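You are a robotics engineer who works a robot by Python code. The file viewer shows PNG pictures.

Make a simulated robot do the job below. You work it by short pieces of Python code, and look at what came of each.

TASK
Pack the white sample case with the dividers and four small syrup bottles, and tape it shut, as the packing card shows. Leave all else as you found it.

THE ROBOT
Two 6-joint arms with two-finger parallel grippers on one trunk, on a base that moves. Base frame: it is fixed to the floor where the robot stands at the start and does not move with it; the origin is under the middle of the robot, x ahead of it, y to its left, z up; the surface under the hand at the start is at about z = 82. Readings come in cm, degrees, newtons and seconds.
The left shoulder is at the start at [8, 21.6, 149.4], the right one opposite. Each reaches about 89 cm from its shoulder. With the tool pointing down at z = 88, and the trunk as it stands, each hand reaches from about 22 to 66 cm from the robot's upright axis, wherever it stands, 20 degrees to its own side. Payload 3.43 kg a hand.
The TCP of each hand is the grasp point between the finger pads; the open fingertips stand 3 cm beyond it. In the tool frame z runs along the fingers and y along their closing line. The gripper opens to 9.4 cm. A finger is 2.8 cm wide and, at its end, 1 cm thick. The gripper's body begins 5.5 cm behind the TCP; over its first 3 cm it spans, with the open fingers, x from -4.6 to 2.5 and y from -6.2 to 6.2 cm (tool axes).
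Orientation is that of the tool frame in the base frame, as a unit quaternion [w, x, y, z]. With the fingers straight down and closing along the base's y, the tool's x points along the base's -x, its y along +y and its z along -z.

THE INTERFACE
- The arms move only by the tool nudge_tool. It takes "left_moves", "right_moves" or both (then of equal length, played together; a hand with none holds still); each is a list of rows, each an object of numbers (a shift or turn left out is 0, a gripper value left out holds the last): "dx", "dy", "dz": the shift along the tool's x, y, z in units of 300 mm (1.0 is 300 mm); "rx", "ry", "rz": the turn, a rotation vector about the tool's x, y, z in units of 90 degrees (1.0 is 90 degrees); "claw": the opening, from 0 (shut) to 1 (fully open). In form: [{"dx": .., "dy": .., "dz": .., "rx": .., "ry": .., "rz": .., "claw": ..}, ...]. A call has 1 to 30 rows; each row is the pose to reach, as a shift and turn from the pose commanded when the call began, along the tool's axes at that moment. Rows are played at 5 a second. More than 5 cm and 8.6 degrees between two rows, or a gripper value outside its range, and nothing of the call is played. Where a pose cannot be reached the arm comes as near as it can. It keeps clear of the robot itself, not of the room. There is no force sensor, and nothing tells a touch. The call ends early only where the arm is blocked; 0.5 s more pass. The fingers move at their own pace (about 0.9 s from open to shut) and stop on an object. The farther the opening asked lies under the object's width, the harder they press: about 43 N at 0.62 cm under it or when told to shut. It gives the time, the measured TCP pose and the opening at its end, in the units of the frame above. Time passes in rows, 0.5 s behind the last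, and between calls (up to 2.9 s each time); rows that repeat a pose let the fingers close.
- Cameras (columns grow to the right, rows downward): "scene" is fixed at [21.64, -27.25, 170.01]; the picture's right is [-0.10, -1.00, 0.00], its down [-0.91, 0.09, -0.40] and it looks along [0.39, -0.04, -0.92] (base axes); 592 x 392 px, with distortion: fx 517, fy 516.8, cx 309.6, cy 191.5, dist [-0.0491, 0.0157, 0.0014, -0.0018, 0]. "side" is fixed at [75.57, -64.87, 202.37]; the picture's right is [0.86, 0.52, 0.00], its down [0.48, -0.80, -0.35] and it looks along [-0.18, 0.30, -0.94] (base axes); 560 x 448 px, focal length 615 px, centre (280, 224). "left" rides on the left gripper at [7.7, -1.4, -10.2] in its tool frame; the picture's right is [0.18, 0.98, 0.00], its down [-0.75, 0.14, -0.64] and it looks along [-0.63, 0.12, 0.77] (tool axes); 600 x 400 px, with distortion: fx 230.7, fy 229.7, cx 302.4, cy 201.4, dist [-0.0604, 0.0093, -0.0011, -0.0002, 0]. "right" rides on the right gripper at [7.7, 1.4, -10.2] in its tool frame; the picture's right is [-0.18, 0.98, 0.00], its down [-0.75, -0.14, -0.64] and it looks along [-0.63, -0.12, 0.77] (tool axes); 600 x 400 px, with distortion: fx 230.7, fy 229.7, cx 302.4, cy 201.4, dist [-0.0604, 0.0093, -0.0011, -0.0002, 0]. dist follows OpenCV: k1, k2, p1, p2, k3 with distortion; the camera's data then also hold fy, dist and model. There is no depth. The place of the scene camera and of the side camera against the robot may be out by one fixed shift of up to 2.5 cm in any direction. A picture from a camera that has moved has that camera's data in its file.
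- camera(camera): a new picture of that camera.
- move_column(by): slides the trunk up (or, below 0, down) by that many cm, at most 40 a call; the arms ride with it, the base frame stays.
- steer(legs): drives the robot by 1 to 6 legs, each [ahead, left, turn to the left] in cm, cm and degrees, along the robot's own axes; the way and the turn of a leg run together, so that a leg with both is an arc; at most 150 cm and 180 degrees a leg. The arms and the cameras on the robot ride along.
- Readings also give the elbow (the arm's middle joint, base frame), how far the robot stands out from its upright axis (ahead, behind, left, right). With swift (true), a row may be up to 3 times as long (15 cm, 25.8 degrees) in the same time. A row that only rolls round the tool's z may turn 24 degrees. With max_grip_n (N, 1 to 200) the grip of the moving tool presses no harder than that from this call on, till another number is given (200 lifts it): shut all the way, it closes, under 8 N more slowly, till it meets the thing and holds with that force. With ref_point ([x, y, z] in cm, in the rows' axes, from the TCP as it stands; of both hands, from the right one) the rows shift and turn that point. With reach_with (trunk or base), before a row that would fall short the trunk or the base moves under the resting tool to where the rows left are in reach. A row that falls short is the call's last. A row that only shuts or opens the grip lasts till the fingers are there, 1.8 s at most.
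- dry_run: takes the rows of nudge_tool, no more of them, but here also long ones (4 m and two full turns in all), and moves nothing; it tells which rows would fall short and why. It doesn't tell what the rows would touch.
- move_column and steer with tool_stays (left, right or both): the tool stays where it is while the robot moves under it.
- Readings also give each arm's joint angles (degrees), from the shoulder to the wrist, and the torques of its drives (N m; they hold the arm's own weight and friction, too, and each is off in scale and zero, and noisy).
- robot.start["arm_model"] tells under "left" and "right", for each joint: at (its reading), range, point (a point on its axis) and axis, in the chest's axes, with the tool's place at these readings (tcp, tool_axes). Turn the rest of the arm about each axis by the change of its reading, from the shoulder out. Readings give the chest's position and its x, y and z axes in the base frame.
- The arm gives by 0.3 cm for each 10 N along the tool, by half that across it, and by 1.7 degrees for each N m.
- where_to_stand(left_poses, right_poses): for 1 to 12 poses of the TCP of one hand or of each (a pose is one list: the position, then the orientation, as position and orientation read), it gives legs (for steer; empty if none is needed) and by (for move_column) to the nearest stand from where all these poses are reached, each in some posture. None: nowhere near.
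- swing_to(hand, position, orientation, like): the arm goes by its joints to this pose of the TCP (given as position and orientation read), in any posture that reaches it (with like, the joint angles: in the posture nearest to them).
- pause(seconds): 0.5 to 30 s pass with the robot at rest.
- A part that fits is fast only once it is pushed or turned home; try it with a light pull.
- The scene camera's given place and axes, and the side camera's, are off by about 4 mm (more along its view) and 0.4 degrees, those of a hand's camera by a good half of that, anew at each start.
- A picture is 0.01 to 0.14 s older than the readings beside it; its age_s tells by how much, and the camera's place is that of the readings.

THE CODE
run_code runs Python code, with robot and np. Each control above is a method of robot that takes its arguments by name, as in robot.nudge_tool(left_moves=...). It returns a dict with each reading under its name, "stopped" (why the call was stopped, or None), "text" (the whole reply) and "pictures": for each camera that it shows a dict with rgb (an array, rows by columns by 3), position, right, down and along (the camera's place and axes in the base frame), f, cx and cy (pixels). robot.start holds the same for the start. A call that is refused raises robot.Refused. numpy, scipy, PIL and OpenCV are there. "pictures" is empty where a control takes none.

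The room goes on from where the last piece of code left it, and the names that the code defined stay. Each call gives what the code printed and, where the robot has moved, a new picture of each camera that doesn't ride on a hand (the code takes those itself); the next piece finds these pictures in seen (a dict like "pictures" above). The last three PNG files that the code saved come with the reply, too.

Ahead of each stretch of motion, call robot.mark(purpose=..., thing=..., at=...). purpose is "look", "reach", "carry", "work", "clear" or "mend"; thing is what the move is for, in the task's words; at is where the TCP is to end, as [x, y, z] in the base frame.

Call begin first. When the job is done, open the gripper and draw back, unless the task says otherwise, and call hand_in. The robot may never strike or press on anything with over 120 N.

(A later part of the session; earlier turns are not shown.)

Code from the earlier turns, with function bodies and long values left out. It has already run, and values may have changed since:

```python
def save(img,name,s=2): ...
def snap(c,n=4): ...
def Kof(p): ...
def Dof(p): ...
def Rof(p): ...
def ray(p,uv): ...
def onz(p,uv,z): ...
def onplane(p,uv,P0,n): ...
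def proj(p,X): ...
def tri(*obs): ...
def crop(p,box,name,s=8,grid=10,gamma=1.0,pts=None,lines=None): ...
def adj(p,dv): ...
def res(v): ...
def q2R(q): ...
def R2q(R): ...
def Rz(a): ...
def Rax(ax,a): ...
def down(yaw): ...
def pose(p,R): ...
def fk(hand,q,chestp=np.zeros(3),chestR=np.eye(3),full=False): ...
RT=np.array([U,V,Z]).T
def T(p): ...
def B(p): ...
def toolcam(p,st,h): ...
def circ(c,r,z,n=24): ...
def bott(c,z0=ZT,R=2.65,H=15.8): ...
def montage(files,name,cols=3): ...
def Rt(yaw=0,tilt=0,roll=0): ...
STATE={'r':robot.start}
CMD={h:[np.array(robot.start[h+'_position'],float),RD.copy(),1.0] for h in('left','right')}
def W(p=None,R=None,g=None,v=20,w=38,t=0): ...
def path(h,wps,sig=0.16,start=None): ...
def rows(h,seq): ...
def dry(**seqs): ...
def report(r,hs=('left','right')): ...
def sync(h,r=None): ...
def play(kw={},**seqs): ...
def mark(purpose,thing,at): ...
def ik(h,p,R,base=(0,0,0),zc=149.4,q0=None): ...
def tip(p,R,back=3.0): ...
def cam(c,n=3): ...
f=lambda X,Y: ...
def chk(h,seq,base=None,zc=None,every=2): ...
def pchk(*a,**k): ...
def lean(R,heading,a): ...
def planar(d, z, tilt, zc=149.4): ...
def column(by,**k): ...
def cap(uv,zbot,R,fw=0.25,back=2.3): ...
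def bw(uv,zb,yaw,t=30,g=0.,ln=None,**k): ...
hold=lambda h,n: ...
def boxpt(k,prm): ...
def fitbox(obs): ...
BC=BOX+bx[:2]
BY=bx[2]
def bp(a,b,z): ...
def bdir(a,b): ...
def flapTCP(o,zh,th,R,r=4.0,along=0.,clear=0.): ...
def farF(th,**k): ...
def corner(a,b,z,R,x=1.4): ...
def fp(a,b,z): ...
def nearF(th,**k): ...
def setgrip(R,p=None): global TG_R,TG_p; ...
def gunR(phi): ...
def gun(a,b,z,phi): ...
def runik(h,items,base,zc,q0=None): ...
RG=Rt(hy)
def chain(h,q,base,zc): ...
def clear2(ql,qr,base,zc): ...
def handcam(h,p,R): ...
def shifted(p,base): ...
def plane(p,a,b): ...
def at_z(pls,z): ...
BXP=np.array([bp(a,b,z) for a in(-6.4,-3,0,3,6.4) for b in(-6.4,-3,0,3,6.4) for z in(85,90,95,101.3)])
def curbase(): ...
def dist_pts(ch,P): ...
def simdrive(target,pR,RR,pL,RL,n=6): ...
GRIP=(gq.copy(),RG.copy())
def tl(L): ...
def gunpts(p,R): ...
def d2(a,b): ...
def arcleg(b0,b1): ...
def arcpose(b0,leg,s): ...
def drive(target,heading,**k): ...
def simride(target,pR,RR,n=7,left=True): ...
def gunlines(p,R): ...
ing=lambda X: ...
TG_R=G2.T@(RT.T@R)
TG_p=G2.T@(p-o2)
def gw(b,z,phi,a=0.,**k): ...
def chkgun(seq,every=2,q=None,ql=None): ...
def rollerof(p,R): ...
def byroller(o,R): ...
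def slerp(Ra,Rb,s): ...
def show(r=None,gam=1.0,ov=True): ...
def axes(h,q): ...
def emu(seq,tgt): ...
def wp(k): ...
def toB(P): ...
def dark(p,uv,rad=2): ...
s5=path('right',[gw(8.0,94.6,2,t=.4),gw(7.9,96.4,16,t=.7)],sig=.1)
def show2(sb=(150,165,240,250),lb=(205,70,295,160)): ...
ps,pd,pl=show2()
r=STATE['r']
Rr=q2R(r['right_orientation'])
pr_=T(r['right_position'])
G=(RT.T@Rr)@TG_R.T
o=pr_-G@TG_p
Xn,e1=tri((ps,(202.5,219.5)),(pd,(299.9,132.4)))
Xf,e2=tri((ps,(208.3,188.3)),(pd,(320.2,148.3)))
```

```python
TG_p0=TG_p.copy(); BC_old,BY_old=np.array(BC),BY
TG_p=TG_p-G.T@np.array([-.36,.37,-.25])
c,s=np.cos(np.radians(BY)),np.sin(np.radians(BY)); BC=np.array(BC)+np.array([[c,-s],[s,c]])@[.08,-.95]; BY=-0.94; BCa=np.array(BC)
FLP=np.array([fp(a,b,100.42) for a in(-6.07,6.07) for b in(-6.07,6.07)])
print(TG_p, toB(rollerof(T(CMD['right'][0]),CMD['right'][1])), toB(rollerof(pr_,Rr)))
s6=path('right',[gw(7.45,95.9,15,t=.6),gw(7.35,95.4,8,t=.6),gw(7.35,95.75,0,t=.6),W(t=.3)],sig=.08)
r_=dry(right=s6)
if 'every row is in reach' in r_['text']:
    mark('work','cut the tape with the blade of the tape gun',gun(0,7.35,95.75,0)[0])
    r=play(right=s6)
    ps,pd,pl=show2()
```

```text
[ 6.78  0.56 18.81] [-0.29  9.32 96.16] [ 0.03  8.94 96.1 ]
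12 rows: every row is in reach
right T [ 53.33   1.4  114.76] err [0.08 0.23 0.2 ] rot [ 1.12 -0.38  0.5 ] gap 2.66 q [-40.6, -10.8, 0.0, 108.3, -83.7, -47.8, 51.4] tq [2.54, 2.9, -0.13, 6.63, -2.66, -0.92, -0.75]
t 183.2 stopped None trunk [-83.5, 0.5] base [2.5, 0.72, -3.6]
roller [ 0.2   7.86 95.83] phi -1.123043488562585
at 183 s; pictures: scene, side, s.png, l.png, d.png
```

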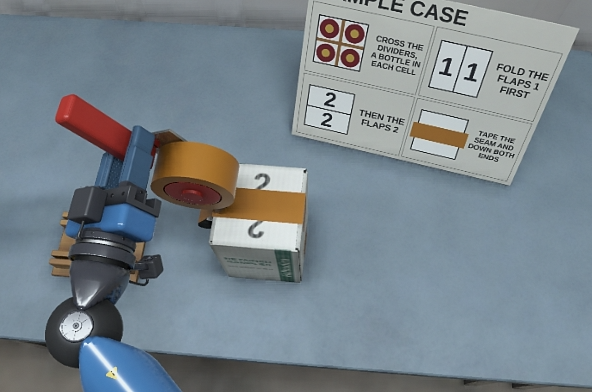

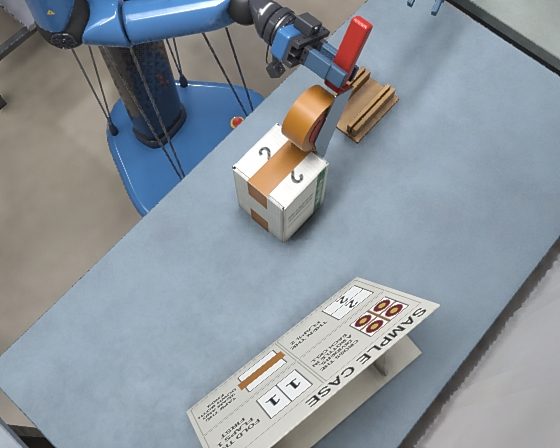

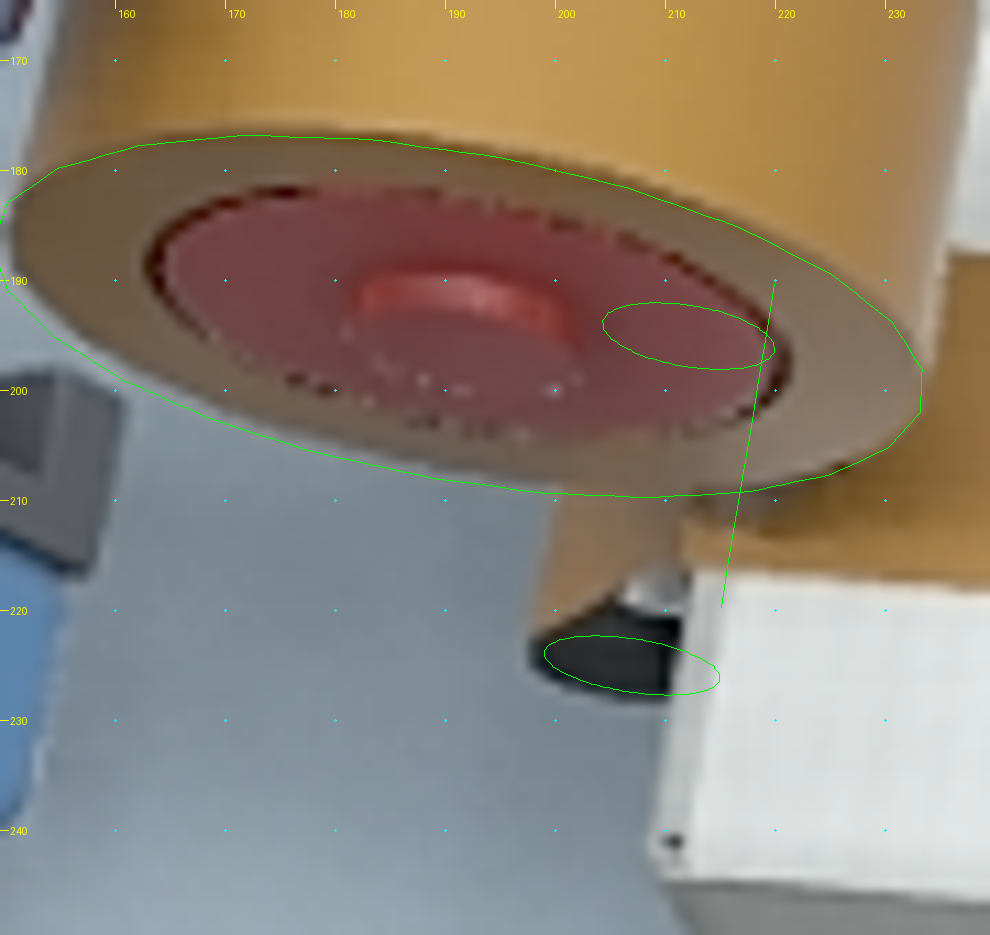

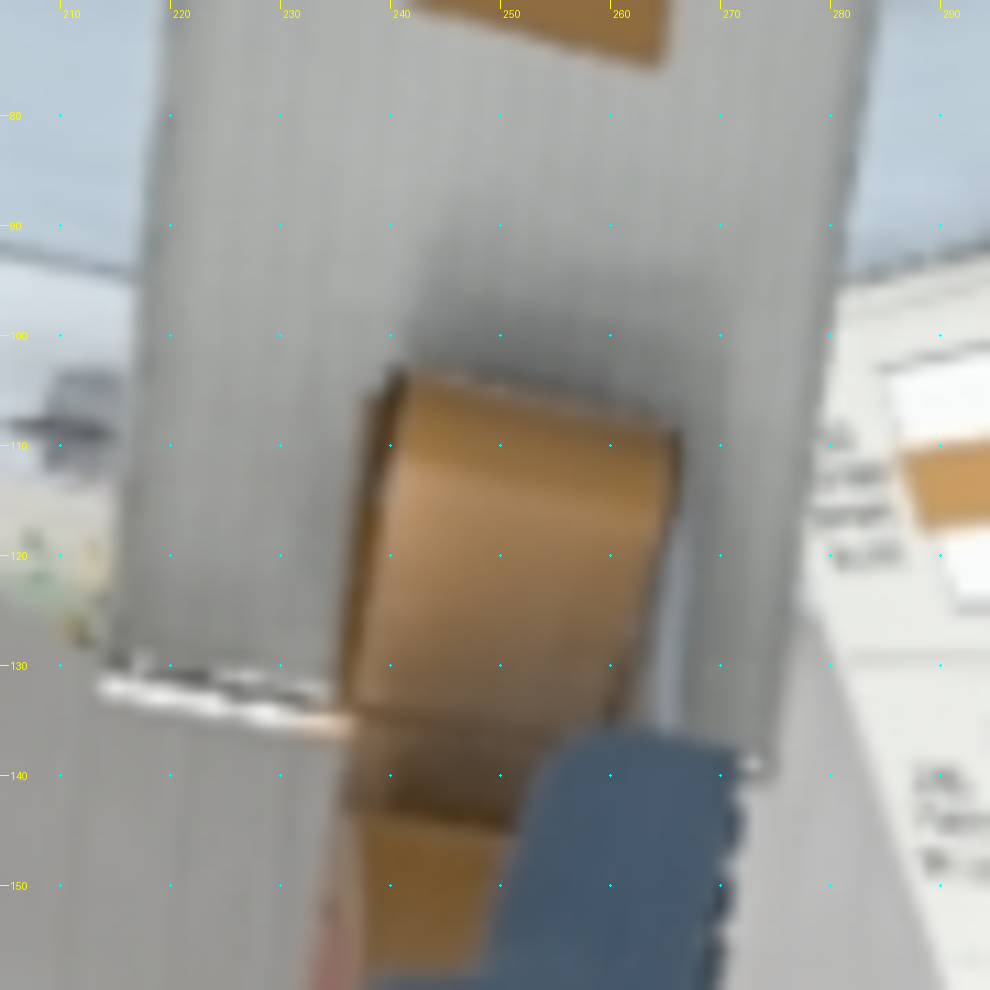

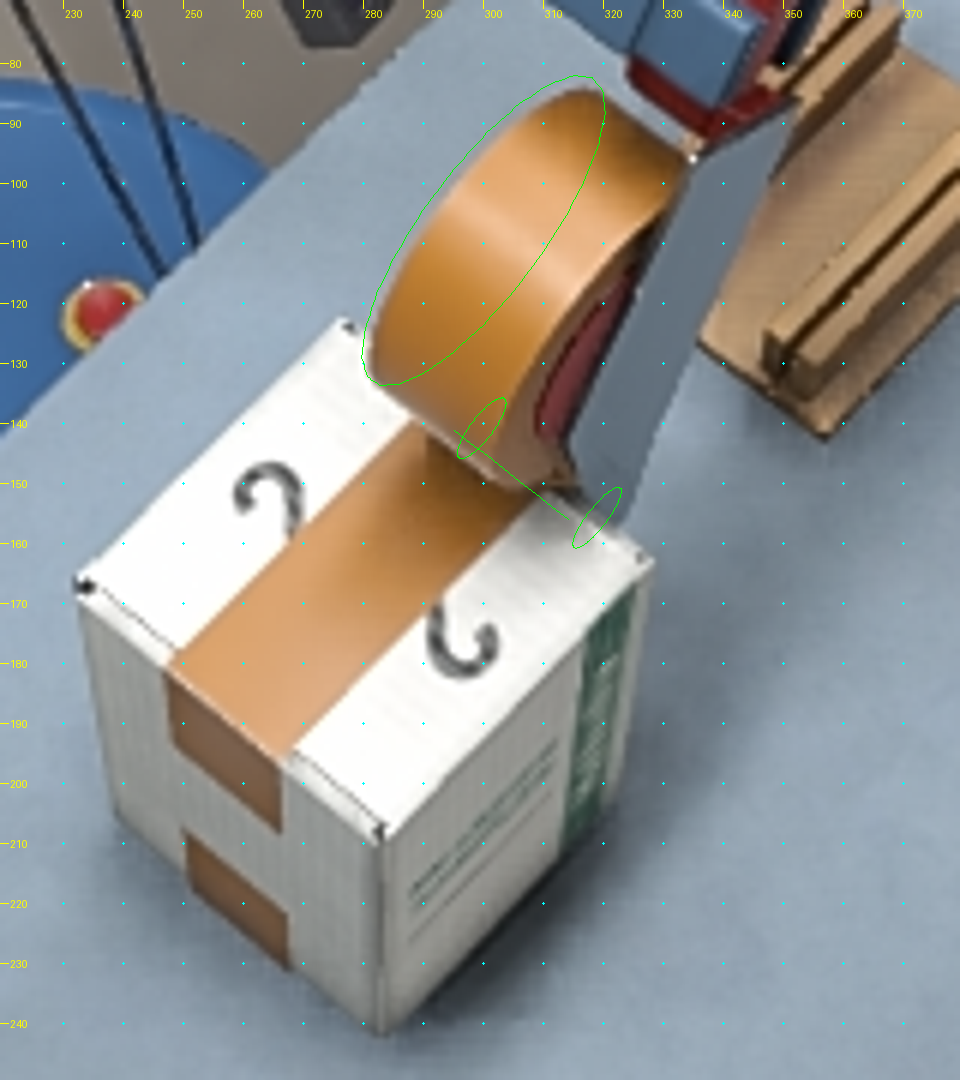

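```python
s7=path('right',[gw(8.4,95.6,2,t=.4),gw(9.9,95.8,15,t=.7)],sig=.1)
mark('clear','tape gun off the cut tape end',gun(0,9.9,95.8,15)[0])
r=play(right=s7)
ps,pd,pl=show2()
```

```text
right T [ 53.27   8.43 112.14] err [-0.1   0.08 -0.07] rot [-0.86 -0.38  0.1 ] gap 2.61 q [-48.9, -1.9, 0.0, 94.8, -88.5, -56.0, 40.9] tq [-0.33, 8.11, 0.05, 7.94, -2.19, 0.13, -0.14]
t 185.0 stopped None trunk [-83.5, 0.5] base [2.5, 0.72, -3.6]
roller [-0.02  9.63 95.91] phi 15.853663809290987
at 185 s; pictures: scene, side, s.png, l.png, d.png
```

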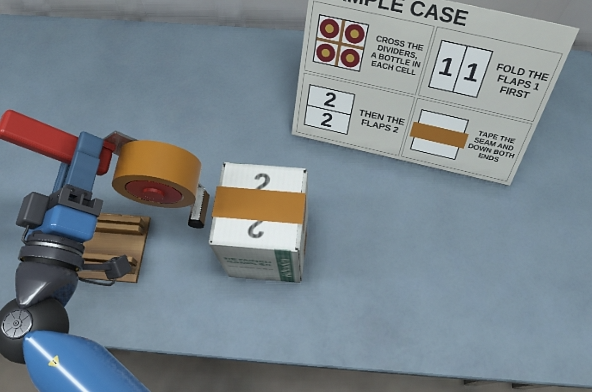

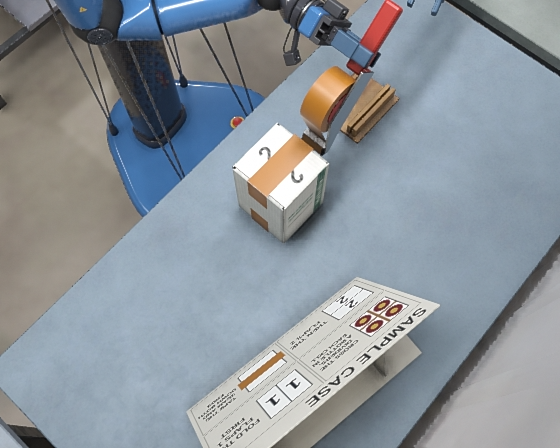

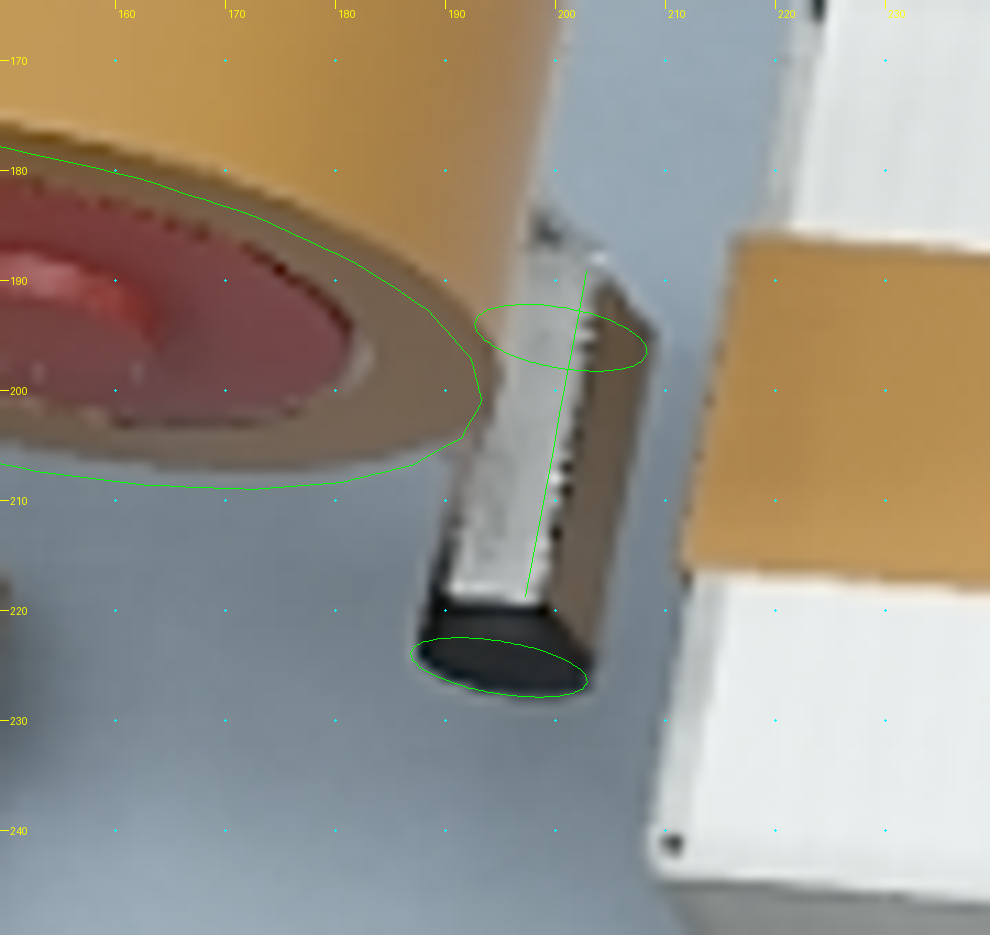

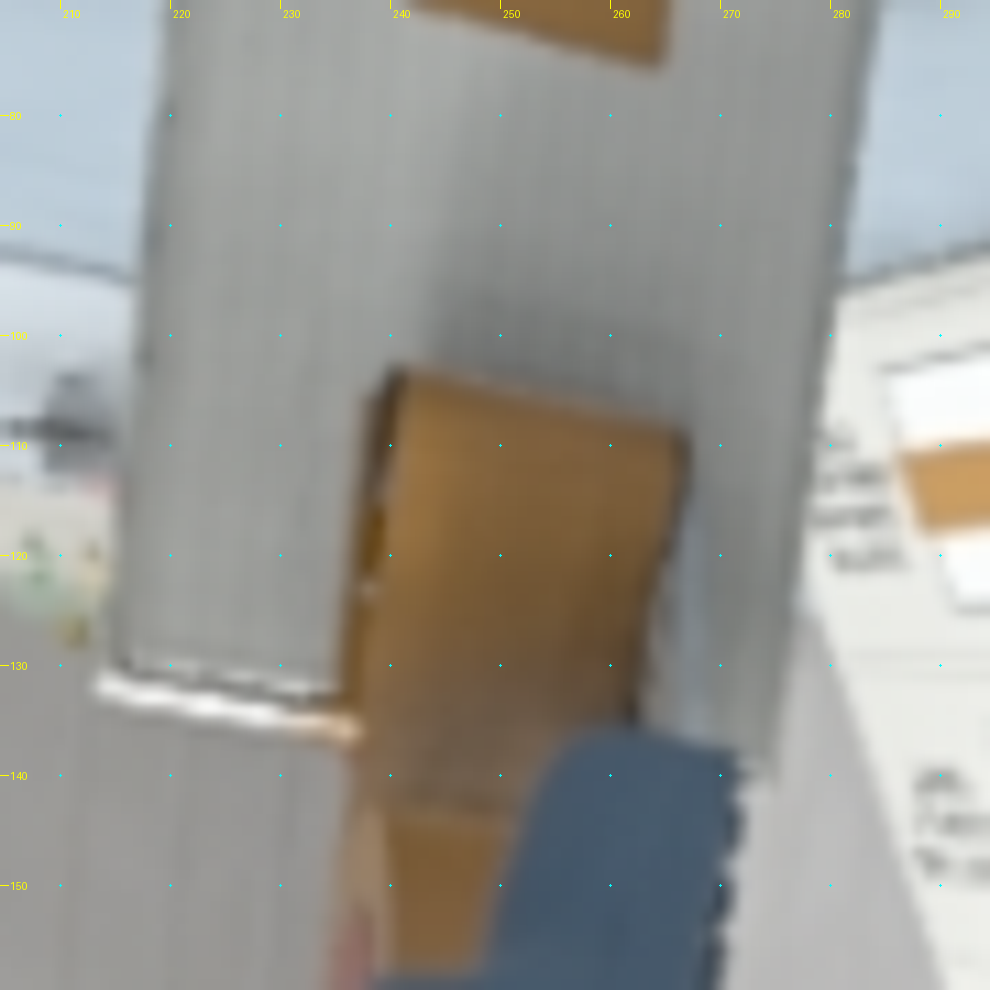

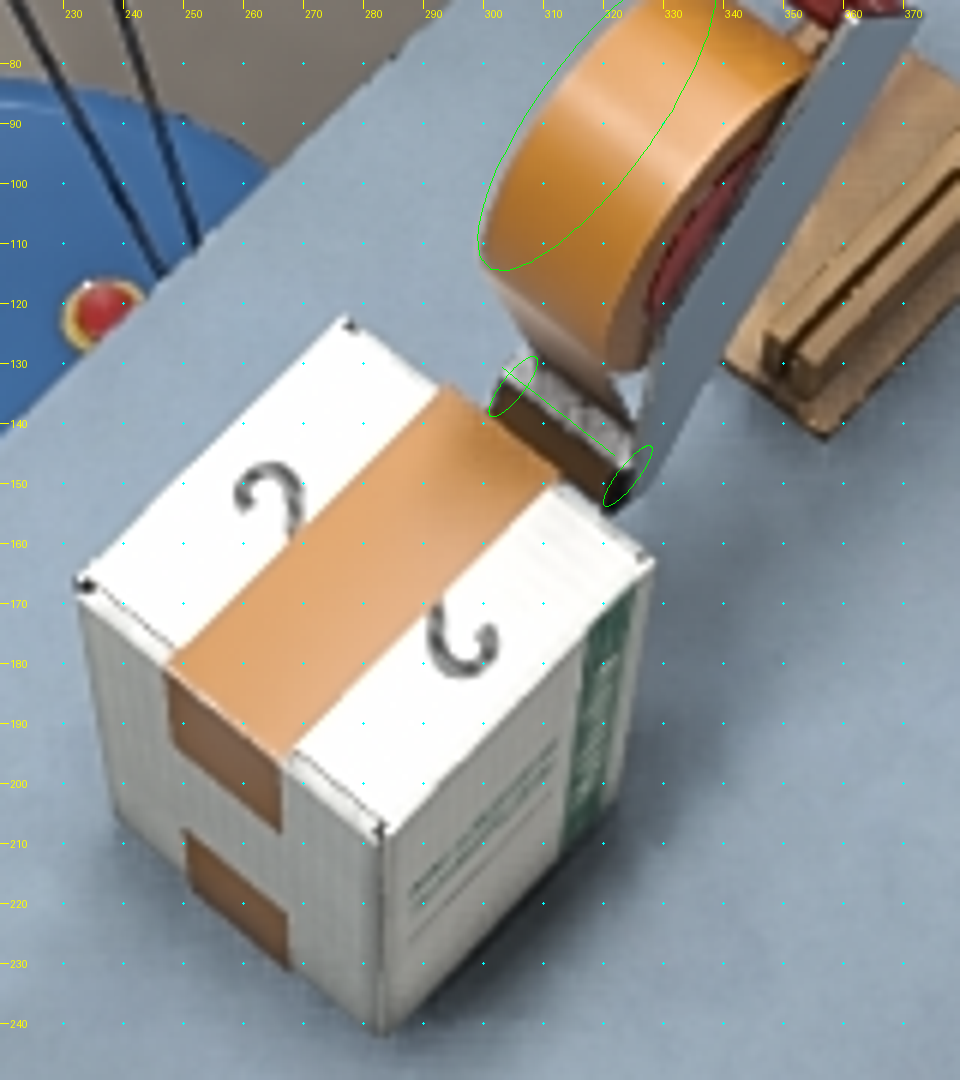

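```python
print(GRIP)
# the command sits 0.85 deg off the reading in free air since the base shift: take the reading as the command
sync('right')
TG_p=TG_p0-0.6*(TG_p0-TG_p)
base,zc=curbase(); tgt=(15,8,27)
def ridepose(p,R,tgt):
    base,zc=curbase(); D=Rz(base[2]-tgt[2]); b0=B([base[0],base[1],0]); b1=B([tgt[0],tgt[1],0])
    return T(D@(B(p)-b1)+b0),D@R
pr1,Rr1=ridepose((82.5,17.3,101),RG,tgt); print(pr1)
p0,R0=T(CMD['right'][0]),CMD['right'][1]
Rm=slerp(R0,Rr1,.45); pm=np.array([61,6,110.5])
s8=path('right',[W(pm,Rm,0.),W(pr1,Rr1,0.)],sig=.3)
chkgun(s8,2); _=dry(right=s8)
b=B([tgt[0],tgt[1],0])
for dz,z in[(0,101),(-8,93),(-8,85.8),(-10,85.8)]:
    q,e=ik('right',B((83.25,17.82,z)),RG,(b[0],b[1],tgt[2]),zc+dz,np.array([10,40,0,60,0,-100,70.])); print(dz,z,np.round(q),round(e,2))
q,e=ik('left',CMD['left'][0],CMD['left'][1],(b[0],b[1],tgt[2]),zc,np.array(STATE['r']['left_joint angles'])); print(np.round(q),e)
```

```text
(array([83.25, 17.82, 85.8 ]), array([[-0.35,  0.94,  0.  ],
       [ 0.94,  0.35,  0.  ],
       [ 0.  ,  0.  , -1.  ]]))
[ 65.44 -25.51 101.  ]
0 [ 53.   8. 112.] rol [53.8 -3.3 95.9] [-49.  -2.  94. -88. -56.  41.] 0.0 arms 15.7 gun-L 18.3 card 25.8 box 1.1
2 [ 54.   8. 112.] rol [53.3 -2.3 94.9] [-49.   1.  93. -86. -61.  44.] 0.0 arms 14.9 gun-L 19.1 card 26.2 box 1.7
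4 [ 56.   8. 112.] rol [52.3  0.3 93.4] [-48.   6.  90. -81. -69.  49.] 0.0 arms 13.9 gun-L 20.9 card 27.4 box 1.8
6 [ 57.   7. 111.] rol [51.8  3.7 92.4] [-47.  11.  86. -75. -77.  54.] 0.0 arms 14.0 gun-L 21.4 card 29.3 box 1.8
8 [ 59.   7. 111.] rol [51.9  7.7 92.2] [-44.  17.  82. -67. -84.  61.] 0.0 arms 15.0 gun-L 20.1 card 31.0 box 3.1
10 [ 60.   5. 110.] rol [52.8 10.8 92.7] [-41.  21.  80. -59. -90.  67.] 0.0 arms 16.0 gun-L 18.4 card 30.2 box 4.0
12 [ 62.   2. 109.] rol [54.  11.3 93.4] [-35.  22.  81. -51. -94.  71.] 0.0 arms 19.0 gun-L 17.5 card 26.8 box 2.8
14 [ 62.  -4. 108.] rol [55.9  9.6 94.2] [-26.  21.  85. -40. -96.  75.] 0.0 arms 24.3 gun-L 19.0 card 21.8 box -0.2
16 [ 63.  -9. 106.] rol [58.4  7.  95.6] [-16.  21.  86. -30. -98.  78.] 0.0 arms 30.7 gun-L 21.5 card 18.8 box -0.6
18 [ 64. -15. 104.] rol [61.6  3.6 97.2] [ -6.  22.  84. -19. -99.  80.] 0.0 arms 31.5 gun-L 25.4 card 16.5 box -0.4
20 [ 65. -20. 103.] rol [65.3 -0.8 98.8] [  4.  25.  78.  -9. -99.  82.] 0.0 arms 31.5 gun-L 30.7 card 14.4 box -1.3
22 [ 65. -25. 101.] rol [ 68.2  -4.7 100. ] [ 11.  28.  71.  -2. -99.  83.] 0.0 arms 31.5 gun-L 35.6 card 13.0 box -0.9
24 [ 65. -26. 101.] rol [ 68.9  -5.8 100.3] [ 13.  29.  69.   0. -98.  84.] 0.0 arms 31.5 gun-L 36.9 card 12.7 box -0.7
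25 rows: every row is in reach
0 101 [ 13.  31.   0.  66.   0. -97.  84.] 0.0
-8 93 [ 13.  31.   0.  66.   0. -97.  84.] 0.0
-8 85.8 [ 13.  33.   0.  50.   0. -83.  84.] 0.0
-10 85.8 [ 13.  32.   0.  56.   0. -87.  84.] 0.0
[  -9.   13.    0.   79.   62. -102.  -93.] 3.6125388688803786e-14
at 185 s; pictures: scene, side
```

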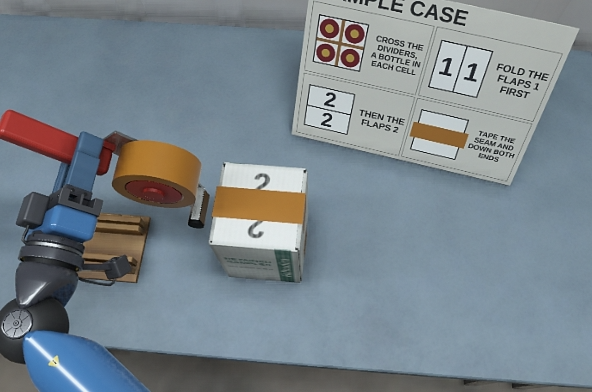

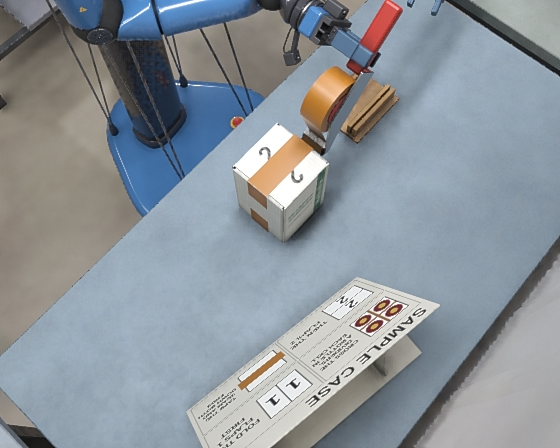

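```python
BXP=BXP+np.array([0,-1.0,0]) if 'BXshift' not in globals() else BXP; BXshift=True
Rf=Rz(-32)@RG; pf=np.array([67,8.5,105])
s8=path('right',[W(p0+[1.5,1.5,1],slerp(R0,Rf,.12),0.),W(pf,Rf,0.)],sig=.25)
chkgun(s8,2); _=dry(right=s8)
b0,zc=curbase(); leg=arcleg(b0,tgt); print(leg)
qr=np.array([-30,40,0,50,0,-90,60.]); ql=np.array(STATE['r']['left_joint angles'])
for s_ in np.linspace(0,1,6):
    base=arcpose(b0,leg,s_); b=B([base[0],base[1],0])
    qr,er=ik('right',B(pf),Rf,(b[0],b[1],base[2]),zc,qr); ql,el=ik('left',CMD['left'][0],CMD['left'][1],(b[0],b[1],base[2]),zc,ql)
    ch=chain('right',qr,base,zc); cl=chain('left',ql,base,zc)
    print(np.round(base),np.round(qr),round(er,2),np.round(ql),round(el,2),'arms',round(d2(cl,ch),1),'box',round(dist_pts(ch,BXP),1))
```

```text
0 [ 53.   9. 112.] rol [53.8 -3.2 95.9] [-49.  -1.  94. -88. -57.  41.] 0.0 arms 15.6 gun-L 18.2 card 25.9 box 2.1
2 [ 54.   9. 113.] rol [52.9 -0.9 95.3] [-50.   3.  92. -85. -63.  43.] 0.0 arms 13.6 gun-L 19.1 card 27.3 box 3.9
4 [ 55.  10. 113.] rol [51.5  3.3 94.1] [-50.   9.  88. -80. -74.  49.] 0.0 arms 11.5 gun-L 19.7 card 30.0 box 4.7
6 [ 57.  10. 112.] rol [50.8  7.3 92.9] [-49.  15.  82. -74. -82.  57.] 0.0 arms 11.7 gun-L 18.5 card 32.4 box 5.9
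8 [ 58.  10. 111.] rol [50.9 11.7 92.4] [-47.  21.  77. -66. -89.  65.] 0.0 arms 12.5 gun-L 16.5 card 33.7 box 7.4
10 [ 59.   9. 110.] rol [51.8 16.  92.8] [-44.  27.  72. -58. -94.  74.] 0.0 arms 12.5 gun-L 13.9 card 33.4 box 9.6
12 [ 61.   9. 109.] rol [53.6 20.1 93.9] [-41.  32.  67. -49. -97.  82.] 0.0 arms 13.1 gun-L 9.7 card 31.4 box 11.7
14 [ 62.   9. 108.] rol [56.2 23.5 95.7] [-37.  36.  63. -39. -99.  91.] 0.0 arms 14.1 gun-L 6.5 card 28.8 box 13.8
16 [ 63.   9. 107.] rol [59.7 26.2 98. ] [-32.  40.  58. -28. -99. 100.] 0.0 arms 15.6 gun-L 5.5 card 26.5 box 12.2
18 [ 65.   9. 106.] rol [ 63.6  27.8 100.4] [-28.  43.  53. -17. -97. 108.] 0.0 arms 17.3 gun-L 7.3 card 24.6 box 10.1
20 [ 66.   9. 106.] rol [ 68.1  28.3 102.9] [-24.  46.  48.  -6. -94. 115.] 0.0 arms 19.2 gun-L 9.2 card 23.2 box 8.4
22 [ 67.   9. 105.] rol [ 70.6  28.2 104.2] [-21.  47.  45.  -1. -92. 119.] 0.0 arms 20.2 gun-L 9.9 card 22.7 box 7.8
23 [ 67.   8. 105.] rol [ 70.9  28.1 104.3] [-21.  47.  44.   0. -91. 119.] 0.0 arms 20.3 gun-L 10.0 card 22.6 box 7.7
24 rows: every row is in reach
[14.194493153062048, 1.9434716124288094, 30.761477044475587]
[ 3.  1. -4.] [-21.  47.   0.  44.   0. -91. 119.] 0.0 [  29.   19.    0.   70.   61. -106.  -99.] 0.0 arms 20.3 box 14.1
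[5. 2. 2.] [ -15.   35.    0.   67.    0. -101.  119.] 0.0 [  21.   18.    0.   73.   61. -106.  -98.] 0.0 arms 20.3 box 14.1
[8. 3. 9.] [  -9.   25.    0.   82.    0. -108.  119.] 0.0 [  14.   16.    0.   75.   61. -105.  -97.] 0.0 arms 20.3 box 13.6
[11.  4. 15.] [  -2.   17.    0.   95.    0. -112.  118.] 0.0 [   6.   15.    0.   77.   62. -104.  -96.] 0.0 arms 20.3 box 11.7
[13.  6. 21.] [   6.    9.    0.  106.    0. -115.  116.] 0.06 [  -1.   14.    0.   78.   62. -103.  -95.] 0.0 arms 20.3 box 10.4
[15.  8. 27.] [  16.    1.    0.  115.    0. -115.  113.] 0.55 [  -9.   13.    0.   79.   62. -102.  -93.] 0.0 arms 20.2 box 10.3
at 185 s; pictures: scene, side
```

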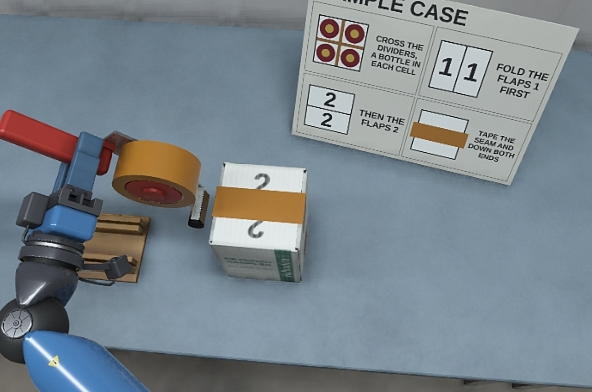

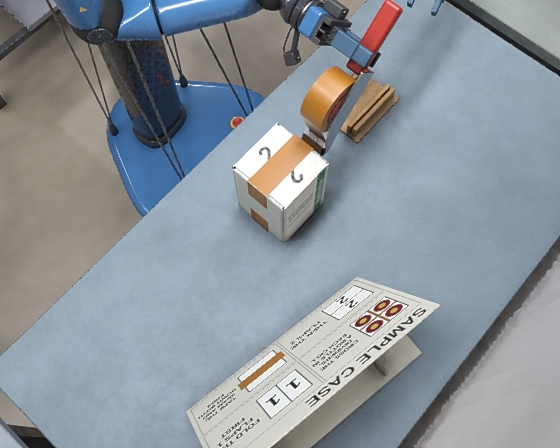

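```python
pf=np.array([68.5,5.5,102]); tgt=(14.5,8,23)
s8=path('right',[W(p0+[2.5,1.0,1],slerp(R0,Rf,.14),0.),W(pf,Rf,0.)],sig=.25)
chkgun(s8,3); r_=dry(right=s8)
b0,zc=curbase(); leg=arcleg(b0,tgt); ok=True
qr=np.array([-30,40,0,50,0,-90,60.]); ql=np.array(STATE['r']['left_joint angles'])
for s_ in np.linspace(0,1,4):
    base=arcpose(b0,leg,s_); b=B([base[0],base[1],0])
    qr,er=ik('right',B(pf),Rf,(b[0],b[1],base[2]),zc,qr); ql,el=ik('left',CMD['left'][0],CMD['left'][1],(b[0],b[1],base[2]),zc,ql)
    print(np.round(base),np.round(qr),round(er,2),np.round(ql),round(el,2)); ok&=er<.05 and el<.05 and qr[5]>-114
for dz in(-8,-10):
    q,e=ik('right',B((83.25,17.82,85.8)),RG,(b[0],b[1],tgt[2]),zc+dz,np.array([10,40,0,60,0,-100,70.])); print(dz,np.round(q),round(e,2))
if ok and 'every row is in reach' in r_['text']:
    mark('carry','tape gun back to its place',pf)
    r=play(right=s8)
    pl=cam('left',10); ps=cam('scene',6); pd=cam('side',6)
    crop(pl,(195,15,315,155),'l.png',8,gamma=.8,pts=np.array([fp(a,6.38,z) for z in(100.4,95.4,87.4) for a in(-2.4,2.4)]))
    crop(ps,(190,145,320,295),'s.png',7,pts=FLP); crop(pd,(215,105,345,255),'d.png',7,pts=FLP)
```

```text
0 [ 53.   8. 112.] rol [53.8 -3.2 95.9] [-49.  -1.  94. -88. -56.  41.] 0.0 arms 15.6 gun-L 18.3 card 25.9 box 2.1
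3 [ 55.   9. 113.] rol [52.6  0.7 94.8] [-49.   6.  90. -82. -68.  46.] 0.0 arms 13.0 gun-L 19.9 card 28.0 box 4.2
6 [ 57.   9. 112.] rol [51.6  6.5 92.7] [-48.  15.  83. -73. -81.  57.] 0.0 arms 12.8 gun-L 19.4 card 31.2 box 5.1
9 [ 60.   8. 110.] rol [52.2 12.7 91.7] [-44.  23.  74. -62. -90.  70.] 0.0 arms 13.1 gun-L 16.8 card 32.3 box 7.3
12 [ 62.   8. 108.] rol [54.7 18.4 92.6] [-39.  31.  67. -48. -95.  82.] 0.0 arms 14.1 gun-L 11.9 card 29.1 box 10.0
15 [ 64.   7. 106.] rol [59.1 22.8 94.9] [-32.  37.  59. -33. -96.  95.] 0.0 arms 16.2 gun-L 8.6 card 24.7 box 11.5
18 [ 66.   6. 104.] rol [65.  25.2 98. ] [-25.  42.  49. -17. -93. 107.] 0.0 arms 19.1 gun-L 10.3 card 21.1 box 8.5
21 [ 68.   6. 102.] rol [ 71.1  25.3 100.8] [-19.  47.  39.  -3. -86. 115.] 0.0 arms 22.1 gun-L 12.8 card 18.8 box 7.0
23 [ 68.   5. 102.] rol [ 72.4  25.1 101.3] [-18.  49.  36.   0. -84. 116.] 0.0 arms 22.7 gun-L 13.2 card 18.4 box 6.9
24 rows: every row is in reach
[ 3.  1. -4.] [-18.  49.   0.  36.   0. -84. 116.] 0.0 [  29.   19.    0.   70.   61. -106.  -99.] 0.0
[7. 3. 5.] [  -9.   29.    0.   71.    0. -100.  116.] 0.0 [  18.   16.    0.   75.   61. -106.  -97.] 0.0
[11.  5. 14.] [   2.   16.    0.   92.    0. -107.  114.] 0.0 [   7.   13.    0.   79.   62. -104.  -95.] 0.0
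[14.  8. 23.] [  16.    4.    0.  107.    0. -111.  109.] 0.0 [  -5.   11.    0.   82.   62. -102.  -93.] 0.0
-8 [  8.  38.   0.  41.   0. -79.  85.] 0.0
-10 [  8.  36.   0.  48.   0. -84.  85.] 0.0
right T [ 68.78   5.39 102.08] err [ 0.28 -0.11  0.08] rot [-0.39 -0.27  0.2 ] gap 2.61 q [-18.0, 48.3, 0.0, 36.6, -0.4, -84.7, 115.7] tq [-0.69, 19.12, 0.05, 6.87, 0.44, 0.07, 0.01]
t 190.5 stopped None trunk [-83.5, 0.5] base [2.5, 0.72, -3.6]
at 190 s; pictures: scene, side, l.png, s.png, d.png
```

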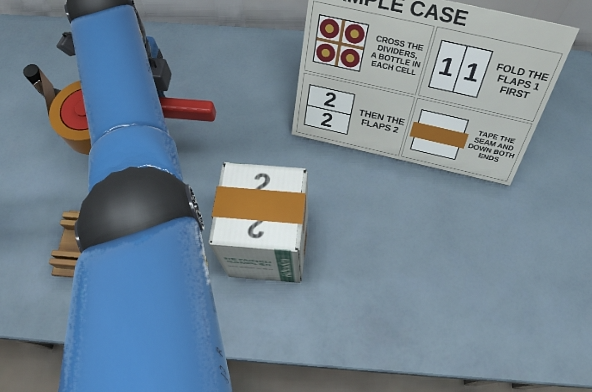

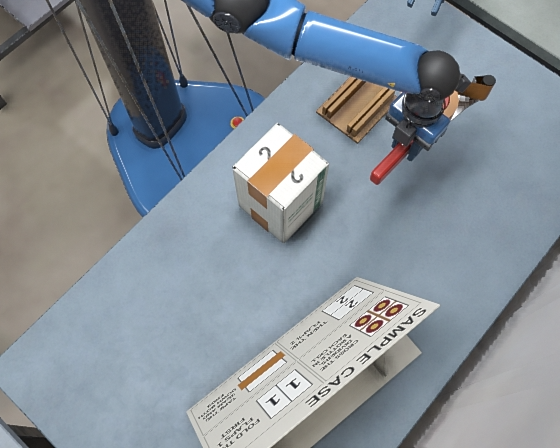

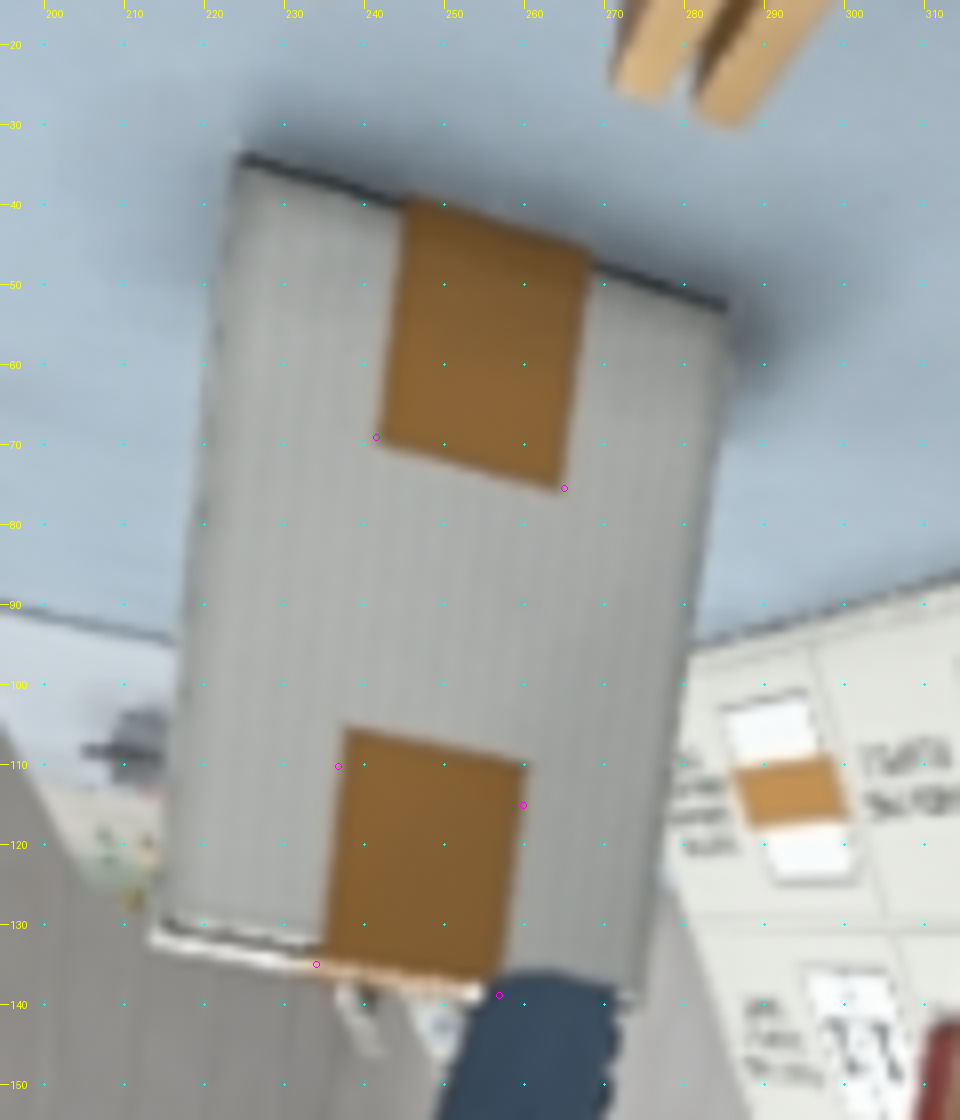

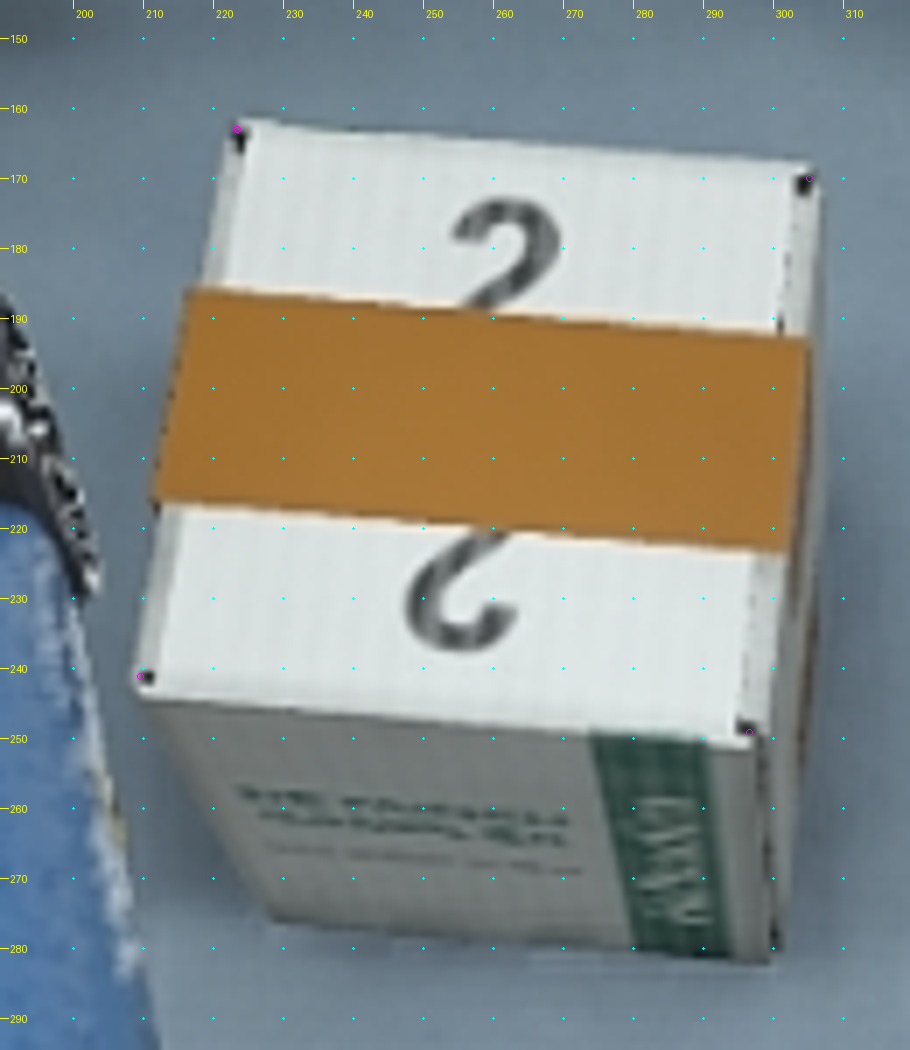

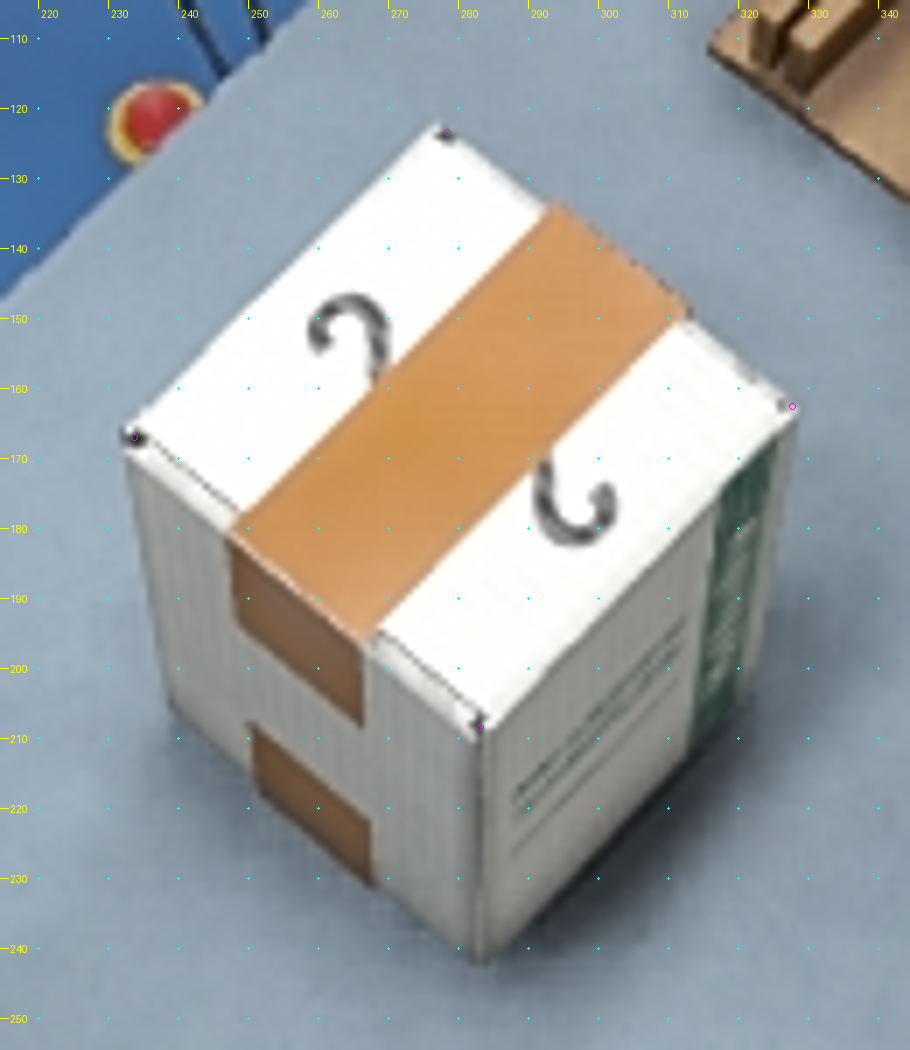

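```python
mark('carry','tape gun back to its place',(83.25,17.82,85.8))
r=drive(tgt[:2],tgt[2],tool_stays='both'); 
if not STATE['r']['stopped']:
    sync('left'); sync('right')
    r=column(-9.5); sync('left'); sync('right')
    s9=path('right',[W((82.6,17.3,89.5),RG,0.),W((83.25,17.82,87.0),RG,0.,v=8)],sig=.25)
    chkgun(s9,2); r_=dry(right=s9)
```

```text
leg [13.580105273796397, 2.594201813643842, 26.761477044475587]
left T [ 51.65  33.53 104.  ] err [-0.35  0.53  0.  ] rot [-0.3   0.21  0.84] gap 3.96 q [-5.0, 11.2, 0.0, 82.1, 62.3, -102.2, -92.5] tq [-0.31, 13.14, 0.05, 5.66, 1.05, -0.37, -0.03]
right T [ 68.44   6.15 101.98] err [-0.06  0.65 -0.02] rot [ 0.09 -0.07  0.77] gap 2.61 q [15.7, 4.2, 0.0, 107.0, 0.1, -111.0, 109.0] tq [-0.48, 8.89, -0.08, 7.03, 0.31, 0.02, 0.05]
t 195.0 stopped None trunk [-83.5, 0.5] base [15.53, 5.54, 24.0]
base ((np.float64(14.542362310893628), np.float64(7.943343025370399), np.float64(23.69663204315184)), 150.29) 0.9157, 0.0002], [0.0002, -0.0001, 1.0]]
left T [51.72 33.66 94.65] err [0.07 0.13 0.15] rot [-0.05  0.03  0.07] gap 3.96 q [-4.9, 11.2, 0.0, 82.0, 62.3, -102.2, -92.5] tq [-0.52, 13.73, 0.02, 5.48, 1.0, -0.28, -0.08]
right T [68.6   6.11 92.51] err [ 0.16 -0.04  0.03] rot [0. 0. 0.] gap 2.61 q [15.8, 4.2, 0.0, 107.0, 0.1, -111.0, 108.8] tq [-0.38, 8.71, -0.25, 6.53, 0.29, 0.07, 0.03]
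t 196.8 stopped None trunk [-74.0, 10.0] base [15.53, 5.54, 24.0]
chest [15.64, 5.36, 140.98] was 150.29
0 [69.  6. 92.] rol [72.3 26.1 91.8] [  16.    5.  106.    0. -111.  108.] 0.0 arms 22.8 gun-L 13.4 card 14.9 box 8.0
2 [72.  9. 92.] rol [73.1 29.1 91. ] [  13.   11.   97.    0. -108.  103.] 0.0 arms 22.5 gun-L 13.4 card 15.3 box 13.3
4 [78. 14. 90.] rol [74.4 33.5 89.7] [  11.   22.   78.    0. -100.   92.] 0.0 arms 23.0 gun-L 14.9 card 19.8 box 22.6
6 [82. 17. 89.] rol [75.6 35.9 88. ] [  9.  32.  59.   0. -91.  85.] 0.0 arms 22.7 gun-L 17.0 card 24.4 box 28.2
8 [83. 18. 87.] rol [76.1 36.5 86.5] [  9.  35.  51.   0. -86.  84.] 0.0 arms 22.8 gun-L 17.9 card 25.7 box 29.1
9 [83. 18. 87.] rol [76.1 36.5 86.3] [  9.  35.  51.   0. -86.  84.] 0.0 arms 22.8 gun-L 18.0 card 25.8 box 29.1
10 rows: every row is in reach
at 197 s; pictures: scene, side
```

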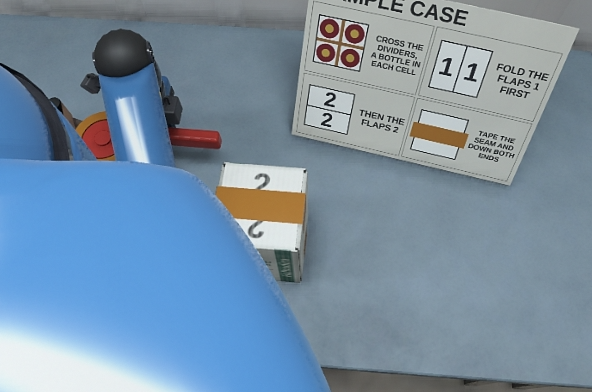

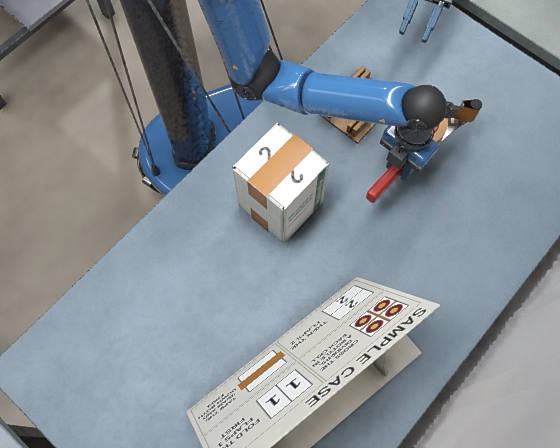

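```python
s9=path('right',[W((82.6,17.3,89.5),RG,0.),W((83.15,17.8,87.0),RG,0.,v=8),W((83.15,17.8,85.8),RG,0.,v=3)],sig=.2)
mark('carry','tape gun back to its place',(83.15,17.8,85.8))
r=play(right=s9)
pl=cam('left',6); pd=cam('side',6); pr=cam('right',4)
Rr=q2R(r['right_orientation']); pr_=T(r['right_position']); G=(RT.T@Rr)@TG_R.T; o=pr_-G@TG_p; print(o,o+G@[0,0,12.07])
crop(pd,(410,70,560,230),'d.png',6,lines=gunlines(pr_,Rr)); crop(pl,(380,20,600,180),'l.png',5,gamma=.8,pts=np.array([B([*(o+G@[x,0,z])[:2],82.3]) for x,z in[(0,-1),(-2.5,10),(2.5,19),(7,15)]])); save(pr['rgb'],'r.png',2)
```

```text
right T [83.23 17.91 85.92] err [0.08 0.11 0.12] rot [ 0.35  0.22 -0.24] gap 2.61 q [8.9, 35.6, 0.0, 48.2, 0.3, -83.7, 84.5] tq [-0.96, 15.77, 0.14, 6.37, -0.24, 0.0, 0.06]
t 199.4 stopped None trunk [-74.0, 10.0] base [15.53, 5.54, 24.0]
[76.2  36.64 85.35] [76.25 24.57 85.28]
at 199 s; pictures: scene, side, d.png, l.png, r.png
```

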